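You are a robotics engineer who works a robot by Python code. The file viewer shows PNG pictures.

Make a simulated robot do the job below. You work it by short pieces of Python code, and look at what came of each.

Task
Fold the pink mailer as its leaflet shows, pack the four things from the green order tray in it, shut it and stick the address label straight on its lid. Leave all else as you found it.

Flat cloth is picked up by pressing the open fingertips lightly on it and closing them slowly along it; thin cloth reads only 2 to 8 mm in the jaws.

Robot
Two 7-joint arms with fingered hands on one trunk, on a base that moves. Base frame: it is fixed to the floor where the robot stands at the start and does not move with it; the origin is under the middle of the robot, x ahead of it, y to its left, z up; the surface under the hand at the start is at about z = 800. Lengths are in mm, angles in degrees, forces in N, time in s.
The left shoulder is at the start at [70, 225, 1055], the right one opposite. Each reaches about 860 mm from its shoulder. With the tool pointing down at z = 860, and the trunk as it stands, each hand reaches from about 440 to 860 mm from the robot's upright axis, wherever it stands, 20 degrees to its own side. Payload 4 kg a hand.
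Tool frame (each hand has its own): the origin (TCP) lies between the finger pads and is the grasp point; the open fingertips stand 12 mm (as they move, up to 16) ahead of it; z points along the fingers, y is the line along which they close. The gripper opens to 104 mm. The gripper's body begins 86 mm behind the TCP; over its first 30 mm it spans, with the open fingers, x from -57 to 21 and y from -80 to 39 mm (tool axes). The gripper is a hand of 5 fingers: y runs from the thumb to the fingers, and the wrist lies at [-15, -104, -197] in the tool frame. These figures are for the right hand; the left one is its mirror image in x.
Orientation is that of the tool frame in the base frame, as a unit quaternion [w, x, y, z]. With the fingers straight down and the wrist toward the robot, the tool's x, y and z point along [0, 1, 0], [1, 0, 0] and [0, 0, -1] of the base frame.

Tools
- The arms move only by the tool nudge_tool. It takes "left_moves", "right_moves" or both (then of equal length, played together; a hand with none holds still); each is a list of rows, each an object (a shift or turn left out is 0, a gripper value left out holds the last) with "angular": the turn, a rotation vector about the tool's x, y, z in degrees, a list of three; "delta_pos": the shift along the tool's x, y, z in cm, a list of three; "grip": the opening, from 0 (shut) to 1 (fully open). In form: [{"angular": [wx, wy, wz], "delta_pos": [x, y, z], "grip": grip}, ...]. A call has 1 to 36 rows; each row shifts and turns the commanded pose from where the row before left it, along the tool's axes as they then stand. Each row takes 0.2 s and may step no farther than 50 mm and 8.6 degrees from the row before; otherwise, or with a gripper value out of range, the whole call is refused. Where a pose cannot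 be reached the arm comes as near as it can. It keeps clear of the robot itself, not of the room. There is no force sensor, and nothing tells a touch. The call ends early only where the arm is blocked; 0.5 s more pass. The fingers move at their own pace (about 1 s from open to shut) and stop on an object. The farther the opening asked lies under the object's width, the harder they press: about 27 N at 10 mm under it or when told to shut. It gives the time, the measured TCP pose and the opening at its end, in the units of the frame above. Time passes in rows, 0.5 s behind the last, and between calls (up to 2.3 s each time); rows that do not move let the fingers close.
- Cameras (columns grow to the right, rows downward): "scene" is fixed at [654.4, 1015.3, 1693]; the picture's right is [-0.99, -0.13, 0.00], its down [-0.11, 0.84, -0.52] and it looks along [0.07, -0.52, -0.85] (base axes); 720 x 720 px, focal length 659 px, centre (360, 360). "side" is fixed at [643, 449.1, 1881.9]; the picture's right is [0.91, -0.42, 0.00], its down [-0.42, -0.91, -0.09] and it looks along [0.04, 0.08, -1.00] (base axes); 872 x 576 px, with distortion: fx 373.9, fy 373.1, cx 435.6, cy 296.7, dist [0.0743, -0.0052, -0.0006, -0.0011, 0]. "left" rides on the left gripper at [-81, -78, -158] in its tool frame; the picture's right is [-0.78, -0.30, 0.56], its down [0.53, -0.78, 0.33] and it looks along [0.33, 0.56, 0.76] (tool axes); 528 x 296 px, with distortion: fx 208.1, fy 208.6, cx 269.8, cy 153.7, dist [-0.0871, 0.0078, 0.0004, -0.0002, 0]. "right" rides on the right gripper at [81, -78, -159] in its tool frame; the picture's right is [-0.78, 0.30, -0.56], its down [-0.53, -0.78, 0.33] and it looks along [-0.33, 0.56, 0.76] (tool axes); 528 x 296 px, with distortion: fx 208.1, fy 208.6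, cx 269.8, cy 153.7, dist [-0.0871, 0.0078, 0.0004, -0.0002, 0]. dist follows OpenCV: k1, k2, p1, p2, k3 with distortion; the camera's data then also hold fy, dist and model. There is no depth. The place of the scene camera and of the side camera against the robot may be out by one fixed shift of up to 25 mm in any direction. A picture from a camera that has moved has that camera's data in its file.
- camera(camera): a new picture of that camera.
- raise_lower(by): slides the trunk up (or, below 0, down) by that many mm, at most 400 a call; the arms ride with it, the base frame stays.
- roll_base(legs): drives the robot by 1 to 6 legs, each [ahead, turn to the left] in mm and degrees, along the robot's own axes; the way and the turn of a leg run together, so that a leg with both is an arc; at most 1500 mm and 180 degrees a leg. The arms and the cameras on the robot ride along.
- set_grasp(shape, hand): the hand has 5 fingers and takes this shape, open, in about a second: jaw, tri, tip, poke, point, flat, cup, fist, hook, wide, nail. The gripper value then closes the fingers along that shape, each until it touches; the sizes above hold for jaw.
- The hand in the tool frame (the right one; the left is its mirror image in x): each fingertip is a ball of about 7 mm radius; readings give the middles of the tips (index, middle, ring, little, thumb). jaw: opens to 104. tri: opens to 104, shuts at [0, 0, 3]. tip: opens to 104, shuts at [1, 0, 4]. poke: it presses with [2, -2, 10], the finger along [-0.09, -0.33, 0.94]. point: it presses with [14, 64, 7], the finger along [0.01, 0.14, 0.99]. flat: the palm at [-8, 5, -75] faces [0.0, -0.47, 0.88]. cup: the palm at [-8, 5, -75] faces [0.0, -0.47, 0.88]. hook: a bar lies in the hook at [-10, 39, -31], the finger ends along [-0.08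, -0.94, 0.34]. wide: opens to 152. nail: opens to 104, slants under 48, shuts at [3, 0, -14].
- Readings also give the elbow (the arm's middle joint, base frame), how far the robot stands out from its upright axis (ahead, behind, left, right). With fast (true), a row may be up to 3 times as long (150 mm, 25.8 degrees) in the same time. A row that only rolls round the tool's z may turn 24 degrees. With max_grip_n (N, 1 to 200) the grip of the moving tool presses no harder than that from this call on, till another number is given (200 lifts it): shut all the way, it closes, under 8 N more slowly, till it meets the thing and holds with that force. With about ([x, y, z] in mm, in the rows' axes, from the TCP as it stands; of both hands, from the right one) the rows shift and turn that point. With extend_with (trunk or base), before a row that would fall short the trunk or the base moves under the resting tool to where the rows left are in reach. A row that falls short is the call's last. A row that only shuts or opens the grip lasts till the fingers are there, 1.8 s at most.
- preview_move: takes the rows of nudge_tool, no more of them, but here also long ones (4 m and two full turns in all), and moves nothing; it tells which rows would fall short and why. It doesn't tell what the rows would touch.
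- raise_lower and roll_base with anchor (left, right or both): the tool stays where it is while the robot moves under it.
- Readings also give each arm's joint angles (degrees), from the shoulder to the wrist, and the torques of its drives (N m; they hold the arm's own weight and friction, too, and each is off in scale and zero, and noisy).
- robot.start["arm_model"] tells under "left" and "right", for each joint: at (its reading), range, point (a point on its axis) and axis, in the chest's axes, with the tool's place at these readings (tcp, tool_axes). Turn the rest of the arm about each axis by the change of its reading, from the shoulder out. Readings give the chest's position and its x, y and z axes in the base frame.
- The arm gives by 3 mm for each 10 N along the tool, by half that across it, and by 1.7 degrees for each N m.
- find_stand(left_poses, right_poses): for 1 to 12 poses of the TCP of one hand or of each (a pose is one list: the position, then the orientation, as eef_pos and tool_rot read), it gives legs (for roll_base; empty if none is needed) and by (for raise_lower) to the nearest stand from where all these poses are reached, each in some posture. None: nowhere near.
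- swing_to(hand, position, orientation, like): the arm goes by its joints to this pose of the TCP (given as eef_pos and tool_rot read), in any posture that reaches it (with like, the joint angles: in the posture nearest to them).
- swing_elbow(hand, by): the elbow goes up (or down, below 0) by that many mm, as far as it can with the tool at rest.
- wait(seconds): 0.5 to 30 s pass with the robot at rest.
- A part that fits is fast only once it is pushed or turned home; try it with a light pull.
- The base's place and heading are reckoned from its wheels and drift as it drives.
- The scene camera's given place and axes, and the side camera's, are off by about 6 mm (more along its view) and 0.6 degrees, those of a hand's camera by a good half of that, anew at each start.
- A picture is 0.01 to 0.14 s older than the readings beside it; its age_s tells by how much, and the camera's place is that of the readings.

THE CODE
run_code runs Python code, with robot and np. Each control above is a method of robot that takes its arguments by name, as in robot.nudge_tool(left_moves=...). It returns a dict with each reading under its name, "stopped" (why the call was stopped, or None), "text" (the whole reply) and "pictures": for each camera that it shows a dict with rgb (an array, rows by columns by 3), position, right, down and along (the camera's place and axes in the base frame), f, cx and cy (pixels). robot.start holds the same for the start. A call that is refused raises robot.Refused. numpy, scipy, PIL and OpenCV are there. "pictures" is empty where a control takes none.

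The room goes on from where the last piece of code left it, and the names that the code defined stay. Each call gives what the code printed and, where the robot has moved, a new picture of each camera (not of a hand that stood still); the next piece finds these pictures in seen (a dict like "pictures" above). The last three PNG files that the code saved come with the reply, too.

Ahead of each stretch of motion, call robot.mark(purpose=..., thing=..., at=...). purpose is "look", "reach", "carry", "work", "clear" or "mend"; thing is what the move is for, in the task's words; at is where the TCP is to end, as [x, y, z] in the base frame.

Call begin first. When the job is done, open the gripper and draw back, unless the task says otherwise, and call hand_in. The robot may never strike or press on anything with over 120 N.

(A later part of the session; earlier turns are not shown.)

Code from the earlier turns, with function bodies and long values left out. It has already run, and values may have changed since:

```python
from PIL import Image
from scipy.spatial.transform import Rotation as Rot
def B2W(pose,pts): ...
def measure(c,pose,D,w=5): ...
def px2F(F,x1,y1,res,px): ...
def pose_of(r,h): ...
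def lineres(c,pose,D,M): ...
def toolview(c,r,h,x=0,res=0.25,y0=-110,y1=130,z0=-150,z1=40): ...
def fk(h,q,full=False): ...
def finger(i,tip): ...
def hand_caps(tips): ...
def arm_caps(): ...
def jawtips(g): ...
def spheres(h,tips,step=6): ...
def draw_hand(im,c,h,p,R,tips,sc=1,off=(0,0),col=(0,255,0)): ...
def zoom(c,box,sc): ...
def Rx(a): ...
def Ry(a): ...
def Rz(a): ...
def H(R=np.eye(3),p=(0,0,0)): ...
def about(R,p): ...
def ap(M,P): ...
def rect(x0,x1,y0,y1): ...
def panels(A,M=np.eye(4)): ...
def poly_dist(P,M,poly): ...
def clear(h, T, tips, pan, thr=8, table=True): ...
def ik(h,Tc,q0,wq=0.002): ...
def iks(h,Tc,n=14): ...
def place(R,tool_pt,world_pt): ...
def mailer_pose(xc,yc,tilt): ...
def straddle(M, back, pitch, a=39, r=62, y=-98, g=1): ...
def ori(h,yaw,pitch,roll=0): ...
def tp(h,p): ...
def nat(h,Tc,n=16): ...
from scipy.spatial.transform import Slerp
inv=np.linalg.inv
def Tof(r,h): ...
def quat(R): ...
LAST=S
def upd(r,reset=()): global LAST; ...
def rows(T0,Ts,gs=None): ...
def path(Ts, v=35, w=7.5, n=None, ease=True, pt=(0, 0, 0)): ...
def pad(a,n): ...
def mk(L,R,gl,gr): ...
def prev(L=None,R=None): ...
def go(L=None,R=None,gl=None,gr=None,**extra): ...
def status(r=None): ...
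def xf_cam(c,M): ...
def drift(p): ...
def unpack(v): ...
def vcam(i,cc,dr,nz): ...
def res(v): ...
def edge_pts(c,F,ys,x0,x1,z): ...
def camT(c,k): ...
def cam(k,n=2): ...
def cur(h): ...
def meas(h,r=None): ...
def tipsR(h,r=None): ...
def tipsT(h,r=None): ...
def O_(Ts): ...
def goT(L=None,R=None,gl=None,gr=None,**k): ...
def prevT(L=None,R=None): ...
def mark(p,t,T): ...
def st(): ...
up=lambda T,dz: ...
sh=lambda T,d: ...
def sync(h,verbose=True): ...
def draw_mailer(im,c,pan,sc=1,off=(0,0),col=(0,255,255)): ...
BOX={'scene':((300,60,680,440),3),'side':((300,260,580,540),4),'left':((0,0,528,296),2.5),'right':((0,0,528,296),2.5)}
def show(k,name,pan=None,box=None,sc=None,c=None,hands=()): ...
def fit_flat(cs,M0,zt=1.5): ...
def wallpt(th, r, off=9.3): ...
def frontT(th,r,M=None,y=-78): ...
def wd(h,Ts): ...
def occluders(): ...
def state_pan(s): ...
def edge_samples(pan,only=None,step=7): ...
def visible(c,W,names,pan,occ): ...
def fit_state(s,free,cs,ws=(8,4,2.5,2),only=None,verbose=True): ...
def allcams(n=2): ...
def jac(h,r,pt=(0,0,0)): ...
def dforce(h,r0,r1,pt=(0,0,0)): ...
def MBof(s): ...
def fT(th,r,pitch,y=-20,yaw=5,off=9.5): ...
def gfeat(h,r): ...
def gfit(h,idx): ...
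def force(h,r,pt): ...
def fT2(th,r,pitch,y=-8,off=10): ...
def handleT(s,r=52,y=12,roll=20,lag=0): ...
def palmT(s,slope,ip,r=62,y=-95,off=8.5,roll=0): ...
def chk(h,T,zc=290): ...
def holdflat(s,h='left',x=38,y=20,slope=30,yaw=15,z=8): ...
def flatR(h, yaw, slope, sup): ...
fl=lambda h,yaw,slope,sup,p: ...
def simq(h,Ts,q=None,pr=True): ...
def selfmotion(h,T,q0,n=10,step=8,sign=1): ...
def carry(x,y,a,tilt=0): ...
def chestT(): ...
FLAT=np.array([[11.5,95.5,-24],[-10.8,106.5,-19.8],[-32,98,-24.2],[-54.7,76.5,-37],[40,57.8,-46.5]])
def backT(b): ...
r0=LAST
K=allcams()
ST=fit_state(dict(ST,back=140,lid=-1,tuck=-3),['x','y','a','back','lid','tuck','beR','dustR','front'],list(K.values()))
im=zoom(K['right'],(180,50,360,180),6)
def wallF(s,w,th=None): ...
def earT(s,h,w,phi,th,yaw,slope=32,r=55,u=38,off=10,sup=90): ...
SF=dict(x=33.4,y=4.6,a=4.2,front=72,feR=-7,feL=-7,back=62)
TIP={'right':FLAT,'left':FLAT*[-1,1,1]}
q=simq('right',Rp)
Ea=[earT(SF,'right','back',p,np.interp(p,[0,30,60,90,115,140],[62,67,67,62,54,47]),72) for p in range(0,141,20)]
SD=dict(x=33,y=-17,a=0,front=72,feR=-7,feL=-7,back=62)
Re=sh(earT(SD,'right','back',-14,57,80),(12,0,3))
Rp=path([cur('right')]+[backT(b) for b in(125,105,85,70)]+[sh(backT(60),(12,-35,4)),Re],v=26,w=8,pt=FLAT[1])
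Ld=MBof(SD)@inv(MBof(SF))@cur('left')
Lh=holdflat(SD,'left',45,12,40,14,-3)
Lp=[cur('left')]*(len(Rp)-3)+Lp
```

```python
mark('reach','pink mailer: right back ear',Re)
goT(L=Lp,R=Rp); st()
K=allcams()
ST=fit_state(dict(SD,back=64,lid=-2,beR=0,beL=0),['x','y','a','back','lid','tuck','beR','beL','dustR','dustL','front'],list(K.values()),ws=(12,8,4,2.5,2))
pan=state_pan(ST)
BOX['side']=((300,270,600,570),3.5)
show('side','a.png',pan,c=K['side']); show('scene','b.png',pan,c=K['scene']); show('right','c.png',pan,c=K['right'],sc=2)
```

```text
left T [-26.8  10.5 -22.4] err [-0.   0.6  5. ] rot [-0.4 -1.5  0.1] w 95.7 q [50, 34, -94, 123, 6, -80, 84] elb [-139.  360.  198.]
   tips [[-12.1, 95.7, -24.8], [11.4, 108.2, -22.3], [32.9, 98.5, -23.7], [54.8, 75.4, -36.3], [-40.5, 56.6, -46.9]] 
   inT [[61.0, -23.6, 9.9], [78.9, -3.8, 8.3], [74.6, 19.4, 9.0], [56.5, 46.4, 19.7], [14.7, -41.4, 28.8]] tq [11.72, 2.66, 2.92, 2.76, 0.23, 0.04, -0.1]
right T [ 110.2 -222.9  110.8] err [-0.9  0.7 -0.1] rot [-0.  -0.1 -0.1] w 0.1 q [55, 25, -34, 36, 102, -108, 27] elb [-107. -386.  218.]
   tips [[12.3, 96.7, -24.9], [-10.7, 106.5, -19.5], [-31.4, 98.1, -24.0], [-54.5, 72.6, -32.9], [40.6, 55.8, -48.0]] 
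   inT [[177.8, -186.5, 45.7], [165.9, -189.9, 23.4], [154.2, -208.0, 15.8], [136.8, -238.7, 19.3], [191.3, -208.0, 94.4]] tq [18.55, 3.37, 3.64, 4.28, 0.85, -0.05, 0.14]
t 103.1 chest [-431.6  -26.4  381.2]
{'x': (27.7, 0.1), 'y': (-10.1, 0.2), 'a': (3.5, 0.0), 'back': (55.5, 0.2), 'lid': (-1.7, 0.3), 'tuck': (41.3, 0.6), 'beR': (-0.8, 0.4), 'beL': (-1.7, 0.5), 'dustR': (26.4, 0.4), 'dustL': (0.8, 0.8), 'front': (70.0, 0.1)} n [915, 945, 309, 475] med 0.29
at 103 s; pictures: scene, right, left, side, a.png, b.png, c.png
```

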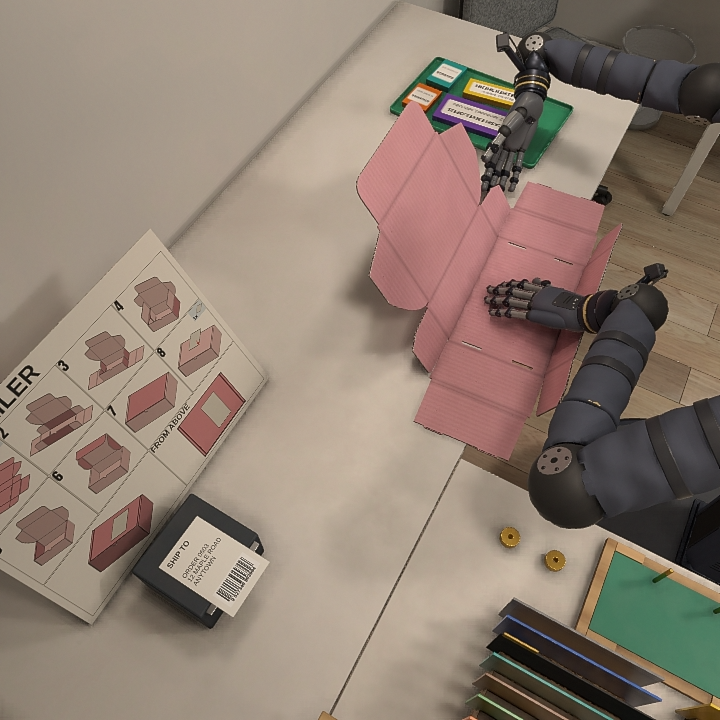

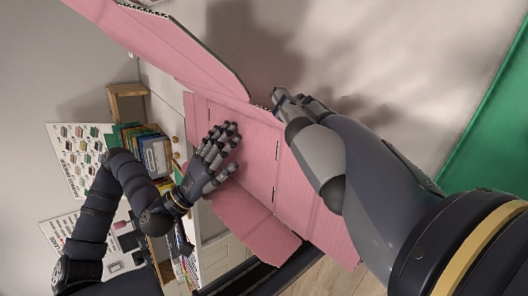

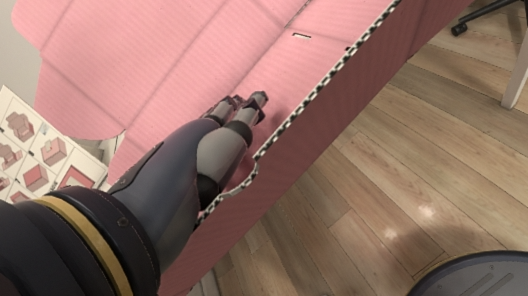

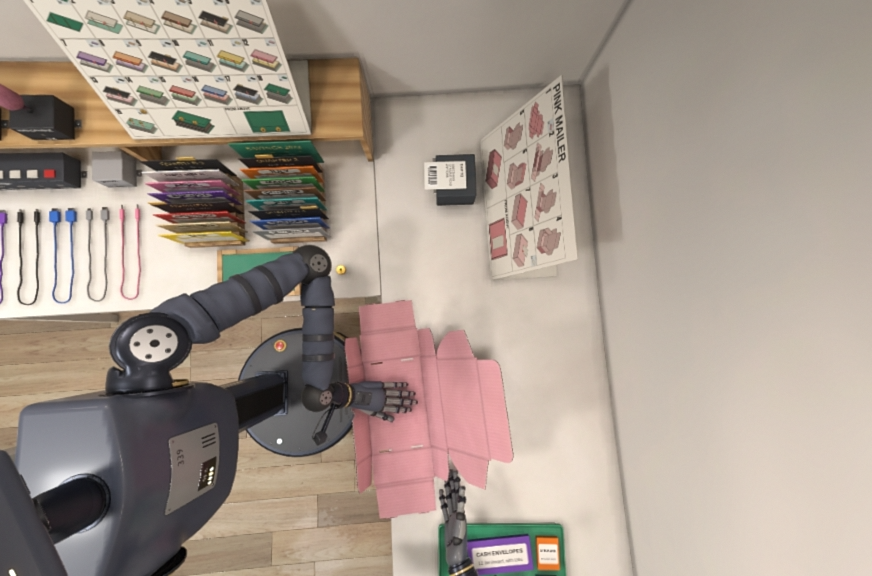

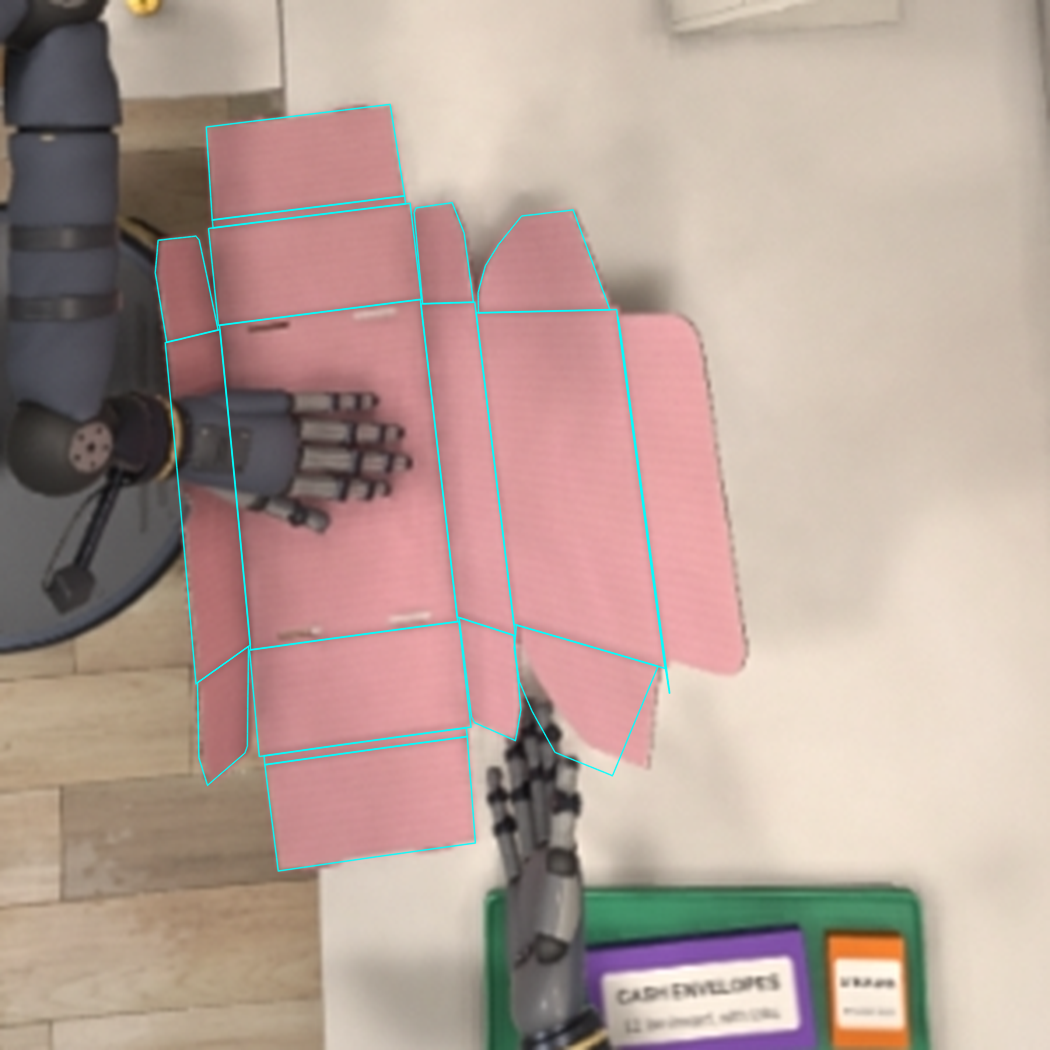

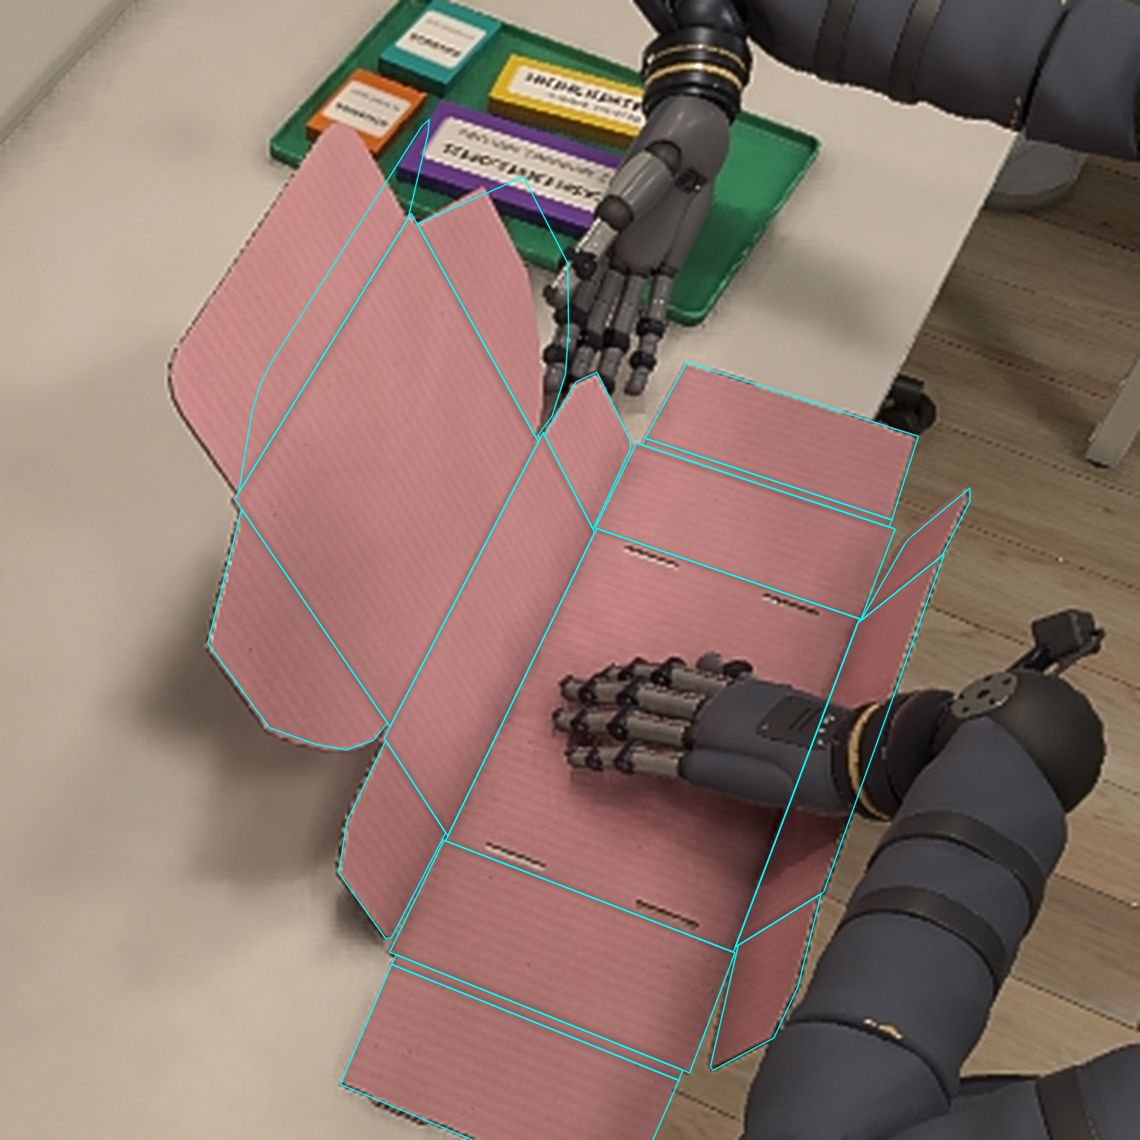

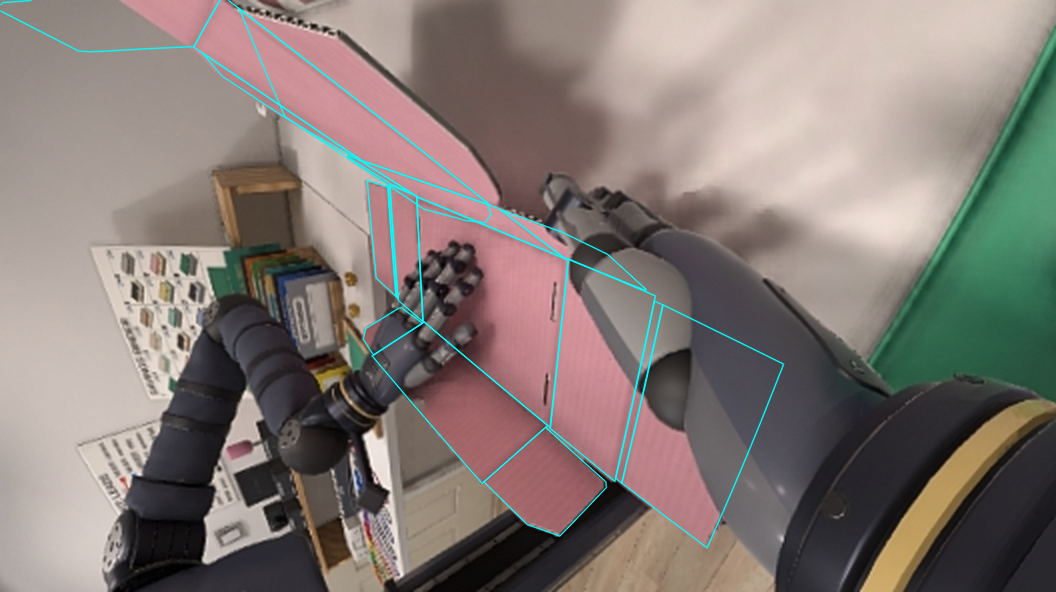

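```python
ST=fit_state(dict(ST,tuck=0,dustR=0),['x','y','a','back','lid','tuck','beR','beL','dustR','dustL','front','feR','feL'],list(K.values()),ws=(4,2.5,2))
def Ecrease(phi,k): # loading energy, deg
    return k*np.where(phi<25.5,0.5*phi**2,0.5*25.5**2+16.07*(phi-25.5)+0.185*(phi**2-25.5**2))
def earsim(s,h,w,T,rest,grav):
    sp,tag=spheres(h,TIP[h]); P=ap(T,sp[:,:3]); rad=sp[:,3]+1.2; nm=('be' if w=='back' else 'fe')+('R' if h=='right' else 'L')
    sx=1 if w=='back' else -1; sy=-1 if h=='right' else 1; best=None
    for th in np.arange(20,100,1.):
        Q=ap(inv(wallF(s,w,th)),P); a=-sx*Q[:,0]; b=sy*Q[:,1]-122.8; rr=np.hypot(a,b); ang=np.degrees(np.arctan2(a,b)); 
        ok=(Q[:,2]>0)&(Q[:,2]<np.interp(rr,[0,53,78],[76,73,60])+3)&(rr<82)&(rr>15)
        if not ok.any(): continue
        ph=(ang+np.degrees(np.arcsin(np.minimum(rad/rr,1))))[ok]; i=ph.argmax(); phi=max(ph[i],0)
        E=np.radians(0.5*3.2*(th-rest)**2+Ecrease(phi,1.0))+grav*np.sin(np.radians(th))
        if best is None or E<best[0]: best=(E,th,round(phi),str(tag[ok][i]),round(rr[ok][i]),round(Q[ok][i,2]))
    return best[1:] if best else None
def earT2(s,h,w,phi,th,tho,yaw,slope=32,r=55,u=36,off=9):
    T=earT(s,h,w,phi,th,yaw,slope,r,u,off); return place(earT(s,h,w,phi,tho,yaw,slope)[:3,:3],TIP[h][1],ap(T,TIP[h][1]))
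def beT(s,h,p): return earT2(s,h,'back',p,np.interp(p,[0,30,55,90,115,145],[56,62,63,56,47,37]),np.interp(p,[0,60,145],[57,62,58]),np.interp(p,[0,60,145],[78,76,72]),u=np.interp(p,[0,90,145],[38,34,32]))
for p in (0,20,40,60,80,100,120,135,145):
    T=beT(ST,'right',p); o=earsim(ST,'right','back',T,69.6,79)
    print(p,o,wd('right',[T]),clear('right',T,FLAT,state_pan(dict(ST,back=o[0],beR=o[1])),thr=6))
```

```text
{'x': (27.7, 0.1), 'y': (-9.5, 0.1), 'a': (3.5, 0.0), 'back': (55.6, 0.2), 'lid': (-1.9, 0.3), 'tuck': (-1.9, 0.5), 'beR': (-0.5, 0.5), 'beL': (-1.2, 0.5), 'dustR': (1.2, 0.3), 'dustL': (0.7, 0.6), 'front': (70.0, 0.1), 'feR': (-5.1, 0.4), 'feL': (-6.1, 0.7)} n [935, 954, 313, 667] med 0.26
0 (np.float64(57.0), 5, 'R3', 80, 30) [604] beR/I2:-0.5 beR/I3:-0.5 beR/M2:0.9 beR/M3:2.5 beR/R2:3.6 beR/R3:0.8
20 (np.float64(65.0), 18, 'R3', 74, 26) [576] beR/I2:1.5 beR/I3:0.4 beR/M2:2.9 beR/M3:2.4 beR/R3:0.3
40 (np.float64(72.0), 35, 'I3', 49, 65) [549] beR/I3:0.8 beR/M3:1.7 beR/R3:4.3
60 (np.float64(67.0), 62, 'I3', 52, 64) [524] beR/I3:0.8 beR/M3:4.7
80 (np.float64(58.0), 84, 'I3', 59, 59) [511] beR/I3:0.9 beR/M3:5.1
100 (np.float64(51.0), 101, 'I3', 64, 56) [506] beR/I3:0.2 beR/M3:2.4
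120 (np.float64(47.0), 120, 'M3', 55, 34) [510] beR/I3:1.8 beR/M3:0.8
135 (np.float64(42.0), 135, 'M3', 55, 34) [516] beR/I3:5.2 beR/M3:0.6
145 (np.float64(39.0), 145, 'M3', 55, 33) [523] beR/M3:0.3
at 103 s; pictures: none, as the robot has not moved
```

```python
Rp=path([cur('right')]+[beT(ST,'right',p) for p in range(5,141,15)],v=17,pt=FLAT[1])
print(len(Rp))
mark('work','pink mailer: right back ear',Rp[-1])
goT(L=[up(cur('left'),-2.5)],R=Rp); st()
K=allcams()
S1=fit_state(dict(ST,back=43,beR=138),['x','y','a','back','lid','beR','front'],list(K.values()),ws=(14,8,4,2.5,2))
pan=state_pan(S1)
show('side','a.png',pan,c=K['side']); show('scene','b.png',pan,c=K['scene']); show('right','c.png',pan,c=K['right'],sc=2)
```

```text
11
left T [-24.7   9.9 -21.4] err [ 2.1 -0.1  8.5] rot [-0.4 -2.   0. ] w 0.0 q [50, 34, -95, 123, 6, -80, 84] elb [-137.  363.  197.]
   tips [[-11.9, 97.2, -24.6], [10.9, 106.3, -19.6], [33.4, 97.4, -23.3], [54.8, 75.4, -36.3], [-40.5, 56.6, -46.9]] 
   inT [[64.2, -24.6, 11.7], [79.0, -4.8, 7.5], [75.5, 19.3, 10.5], [58.3, 45.6, 21.5], [16.2, -42.1, 30.3]] tq [8.35, 2.95, 0.27, 1.85, 1.73, 0.08, -0.19]
right T [  54.1 -113.4  141.6] err [-0.1  1.  -0.7] rot [-0.2 -0.  -0.1] w 96.1 q [42, 30, -34, 78, 104, -92, 56] elb [-161. -409.  174.]
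   tips [[11.7, 96.6, -25.1], [-11.2, 104.1, -17.9], [-31.4, 98.1, -24.0], [-54.0, 73.1, -32.2], [40.6, 55.8, -48.0]] 
   inT [[124.6, -86.0, 75.4], [110.7, -90.1, 54.8], [100.8, -107.9, 46.8], [81.7, -136.4, 52.1], [136.2, -103.9, 126.1]] tq [16.11, 3.21, 5.45, 4.06, 0.78, 0.46, 0.11]
t 106.6 chest [-432.   -26.5  381.4]
{'x': (27.7, 0.1), 'y': (-9.4, 0.1), 'a': (3.6, 0.0), 'back': (46.4, 0.2), 'lid': (-0.0, 0.3), 'beR': (144.2, 0.3), 'front': (70.4, 0.1)} n [886, 874, 326, 476] med 0.32
at 107 s; pictures: scene, right, left, side, a.png, b.png, c.png
```

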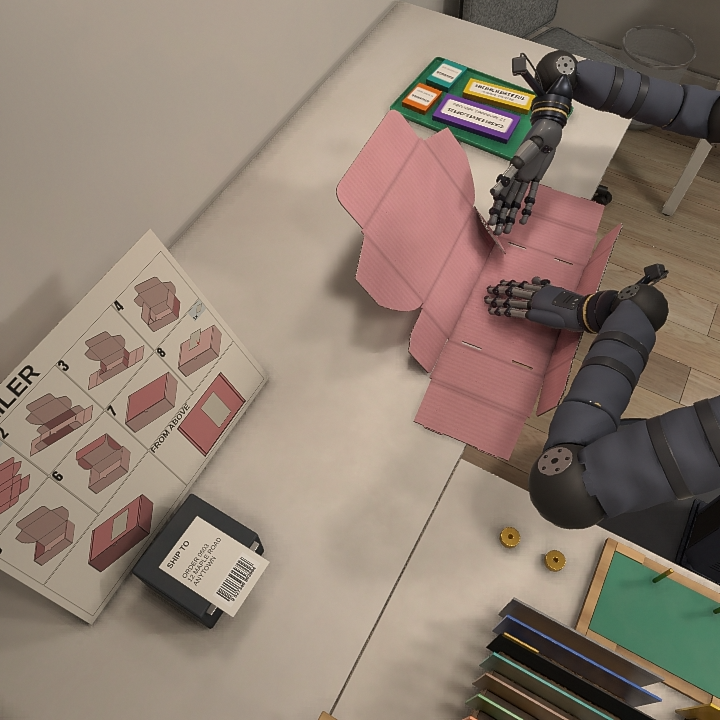

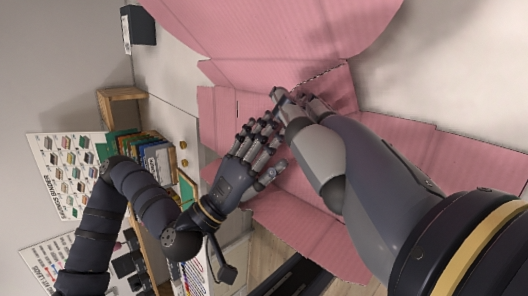

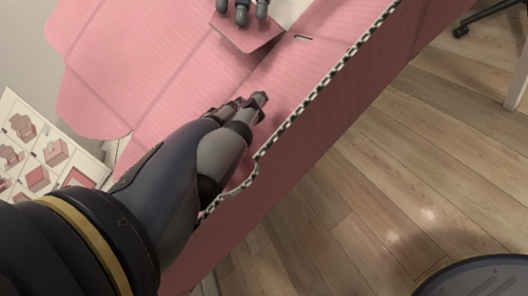

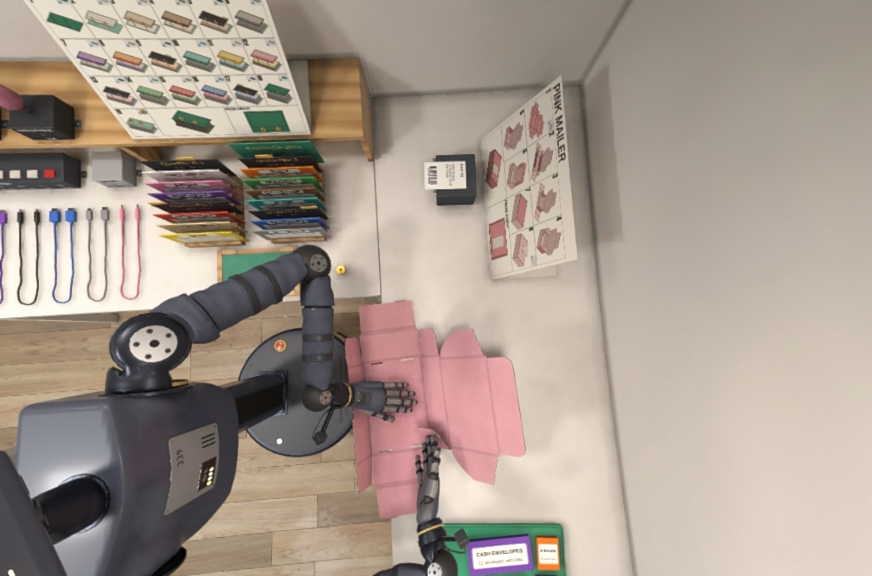

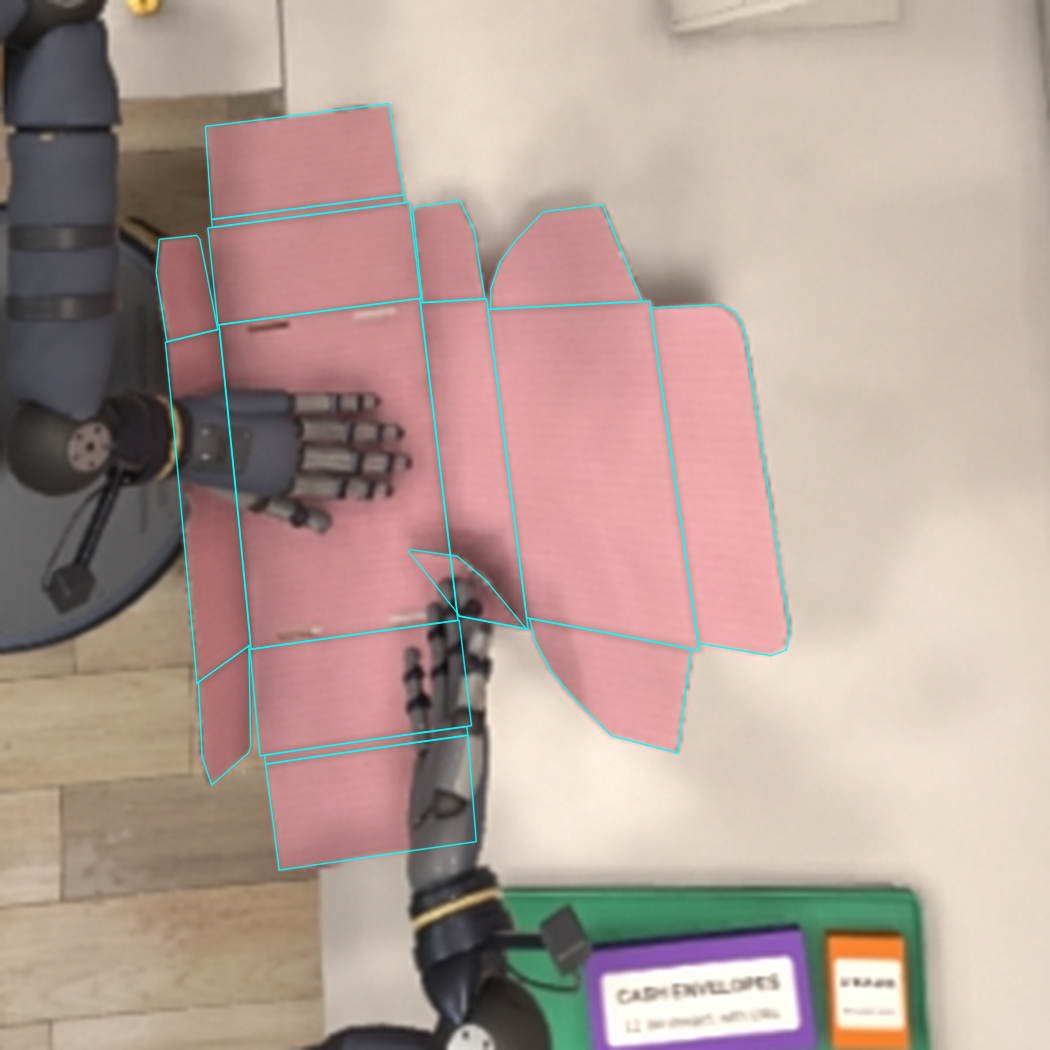

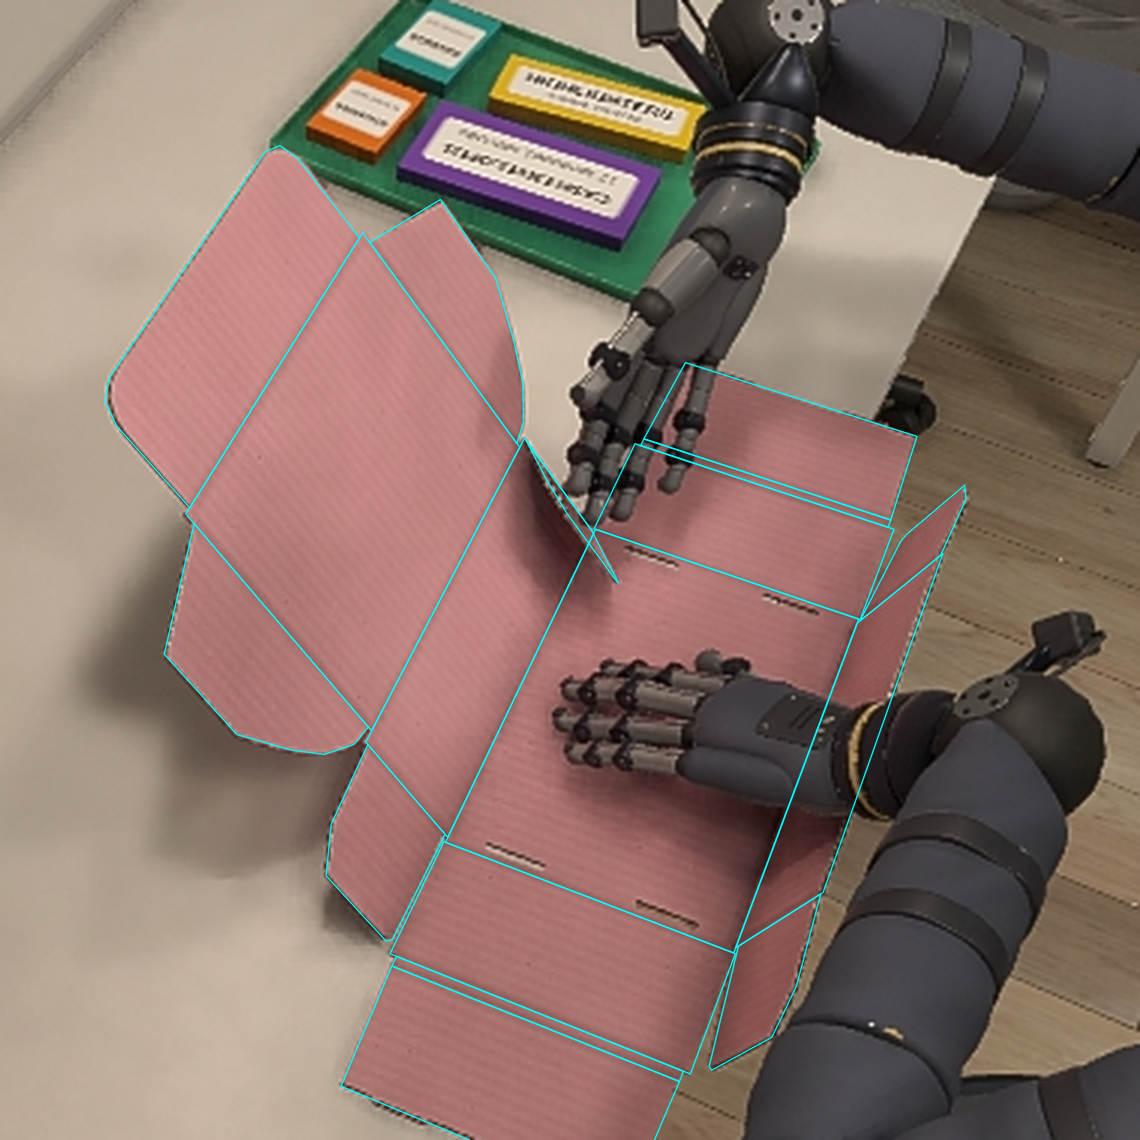

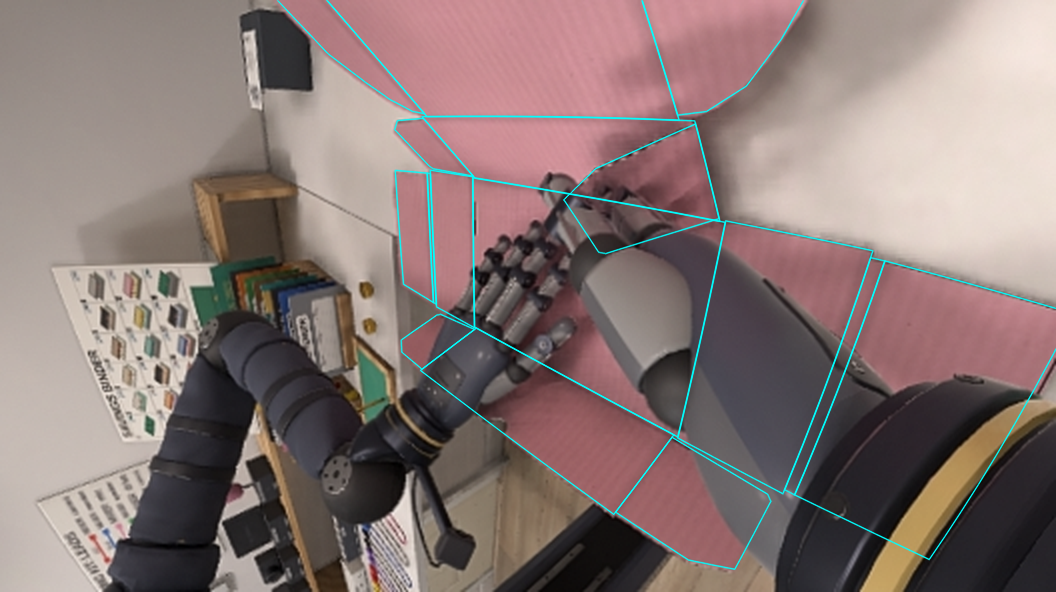

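```python
ST.update(beR=75,back=55)
def feT(s,h,p): return earT2(s,h,'front',p,np.interp(p,[0,100,140],[70,71,64]),np.interp(p,[0,140],[80,76]),np.interp(p,[0,50,140],[66,74,88]),u=37,slope=30)
for p in (-15,0,20,40,60,80,100,120,140):
    T=feT(ST,'right',p); o=earsim(ST,'right','front',T,73,6)
    print(p,o,wd('right',[T]),ap(T,[-15,-104,-197]).round(),clear('right',T,FLAT,state_pan(dict(ST,front=min(o[0],70),feR=o[1] if p>=0 else -5)),thr=8))
MB=MBof(ST)
def tipat(T,p,h='right',M=None): return place(T[:3,:3],TIP[h][1],ap(MB if M is None else M,p))
def mixR(A,B,t): return H(Slerp([0,1],Rot.from_matrix([A[:3,:3],B[:3,:3]]))(t).as_matrix(),(0,0,0))
A=beT(ST,'right',100); F0=feT(ST,'right',-18)
Rin=[cur('right'),A,tipat(mixR(A,F0,0.2),(35,-175,52)),tipat(mixR(A,F0,0.55),(-45,-228,46)),tipat(mixR(A,F0,0.85),(-118,-226,38)),F0]
print(ap(inv(MB)@F0,FLAT[1]).round())
Rp1=path(Rin,v=30,w=8,pt=FLAT[1])
for T in Rp1: print(ap(inv(MB)@T,FLAT[1]).round(),clear('right',T,FLAT,state_pan(ST),thr=8))
Rp2=path([F0]+[feT(ST,'right',p) for p in range(0,141,20)],v=18,pt=FLAT[1])
simq('right',Rp1+Rp2); print(len(Rp1),len(Rp2))
print('left vs ear',clear('left',meas('left'),tipsR('left'),state_pan(dict(ST,feR=143,front=64)),thr=25,table=False))
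```

```text
-15 (np.float64(72.0), 0, 'M2', 72, 47) [333] [-196. -411.  140.] 
0 (np.float64(72.0), 0, 'M3', 56, 37) [338] [-183. -415.  145.] feR/I2:4.4 feR/I3:0.3 feR/M2:5.3 feR/M3:1.3
20 (np.float64(76.0), 15, 'M3', 55, 38) [351] [-154. -418.  153.] feR/I2:1.8 feR/I3:-5.1 feR/M2:3.5 feR/M3:-3.7
40 (np.float64(78.0), 35, 'M3', 53, 40) [362] [-126. -415.  160.] feR/I2:4.1 feR/I3:-5.6 feR/M2:7.1 feR/M3:-3.8
60 (np.float64(79.0), 56, 'M3', 51, 43) [371] [-101. -405.  166.] feR/I2:6.9 feR/I3:-5.0 feR/M3:-2.8
80 (np.float64(76.0), 81, 'I3', 48, 66) [377] [ -82. -391.  171.] feR/I3:-0.3 feR/M3:2.1
100 (np.float64(69.0), 101, 'I3', 56, 60) [379] [ -68. -374.  174.] feR/I3:0.0 feR/M3:2.4
120 (np.float64(63.0), 119, 'I3', 61, 58) [375] [ -65. -357.  177.] feR/I3:0.6 feR/M3:1.6
140 (np.float64(62.0), 138, 'M3', 57, 36) [370] [ -66. -342.  177.] feR/I3:0.3 feR/M3:0.3 feR/R3:7.8
[-118. -172.   26.]
[ 73. -98.  57.] beR/I1:7.8 beR/I2:7.8 beR/L2:4.5 beR/L3:-2.5 beR/M1:-8.4 beR/M2:-8.0 beR/R1:0.1 beR/R2:-8.0 beR/R3:-2.3
[  59. -121.   61.] beR/I2:-1.6 beR/I3:0.2 beR/M1:6.6 beR/M2:-7.1 beR/M3:-6.8 beR/R2:3.0 beR/R3:-7.1
[  48. -146.   58.] beR/I2:4.1 beR/I3:-6.1 beR/M3:-0.8
[  38. -171.   53.] 
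[  21. -191.   50.] 
[  -2. -211.   49.] 
[ -27. -225.   47.] 
[ -53. -228.   45.] 
[ -87. -227.   43.] 
[-114. -226.   40.] 
[-119. -219.   35.] 
[-119. -188.   29.] 
[-118. -172.   26.] 
   ([40, 31, -33, 79, 105, -92, 55], [-169, -418, 173], 0)
   ([29, 43, -25, 89, 109, -91, 43], [-234, -474, 174], 0)
   ([3, 56, -9, 103, 114, -80, 28], [-342, -526, 197], 0)
   ([-38, 55, 17, 119, 115, -67, 8], [-469, -524, 223], 0)
   ([-39, 47, 9, 125, 105, -57, 3], [-492, -496, 196], 0)
   ([-25, 51, 3, 119, 107, -62, 6], [-439, -510, 187], 0)
   ([-5, 50, -10, 115, 105, -68, 9], [-370, -505, 167], 0)
   ([3, 47, -19, 116, 100, -72, 10], [-340, -490, 153], 0)
   ([3, 47, -19, 116, 99, -72, 10], [-339, -489, 152], 0)
13 10
left vs ear base/I1:23.8 base/I2:11.5 base/I3:3.0 base/L2:20.1 base/L3:12.9 base/M1:24.5 base/M2:9.0 base/M3:-1.1 base/R1:24.9 base/R2:10.9 base/R3:1.8 base/T3:21.1 front/T1:8.3 front/palm:9.8 front/wrist:10.0 back/M3:23.3
at 107 s; pictures: none, as the robot has not moved
```

```python
def feT(s,h,p): return earT2(s,h,'front',p,np.interp(p,[0,100,140],[70,71,64]),np.interp(p,[0,140],[82,76]),np.interp(p,[0,50,140],[72,76,88]),u=37,slope=30)
F0=feT(ST,'right',-18)
Rin=[cur('right'),A,tipat(mixR(A,F0,0.2),(35,-175,52)),tipat(mixR(A,F0,0.55),(-45,-228,46)),tipat(mixR(A,F0,0.85),(-116,-224,38)),F0]
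Rp1=path(Rin,v=32,w=8,pt=FLAT[1])
Rp2=path([F0]+[feT(ST,'right',p) for p in range(0,141,20)],v=18,pt=FLAT[1])
mark('work','pink mailer: right front ear',Rp2[-1])
goT(R=Rp1+Rp2); st()
K=allcams()
S1=fit_state(dict(ST,front=64,feR=140),['x','y','a','back','lid','beR','front','feR'],list(K.values()),ws=(14,8,4,2.5,2))
pan=state_pan(S1)
show('side','a.png',pan,c=K['side']); show('scene','b.png',pan,c=K['scene']); show('left','c.png',pan,c=K['left'],sc=2)
```

```text
left T [-24.7   9.6 -21.3] err [ 2.1 -0.4  8.6] rot [-0.6 -2.4  0. ] w 0.0 q [50, 34, -95, 124, 5, -80, 84] elb [-138.  361.  195.]
   tips [[-11.9, 97.2, -24.6], [11.3, 106.0, -19.5], [32.7, 97.9, -24.2], [54.8, 75.4, -36.3], [-40.5, 56.6, -46.9]] 
   inT [[64.0, -24.7, 12.4], [78.6, -4.5, 8.2], [75.5, 18.4, 12.1], [58.0, 45.5, 22.0], [15.8, -42.2, 30.7]] tq [8.36, 2.92, 0.01, 1.58, 1.82, 0.0, -0.14]
right T [-118.9 -154.    70.1] err [ 1.2 -1.5 -1.3] rot [-0.1 -0.2 -0.2] w 0.0 q [2, 47, -18, 116, 99, -72, 10] elb [-339. -488.  151.]
   tips [[12.6, 97.3, -25.0], [-10.2, 106.0, -19.6], [-31.4, 98.1, -24.0], [-54.1, 74.5, -33.5], [40.6, 55.8, -48.0]] 
   inT [[-34.1, -99.0, 75.6], [-26.1, -101.3, 52.0], [-24.3, -119.4, 37.8], [-30.6, -151.4, 27.8], [-56.3, -125.6, 118.4]] tq [6.95, 7.06, 5.14, 4.87, 0.97, 0.57, 0.02]
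t 111.4 chest [-432.6  -27.7  379.7]
{'x': (28.3, 0.1), 'y': (-9.2, 0.1), 'a': (3.7, 0.0), 'back': (46.5, 0.2), 'lid': (-0.0, 0.3), 'beR': (76.8, 0.3), 'front': (70.4, 0.1), 'feR': (144.0, 0.4)} n [869, 895, 289, 290] med 0.3
at 111 s; pictures: scene, right, side, a.png, b.png, c.png
```

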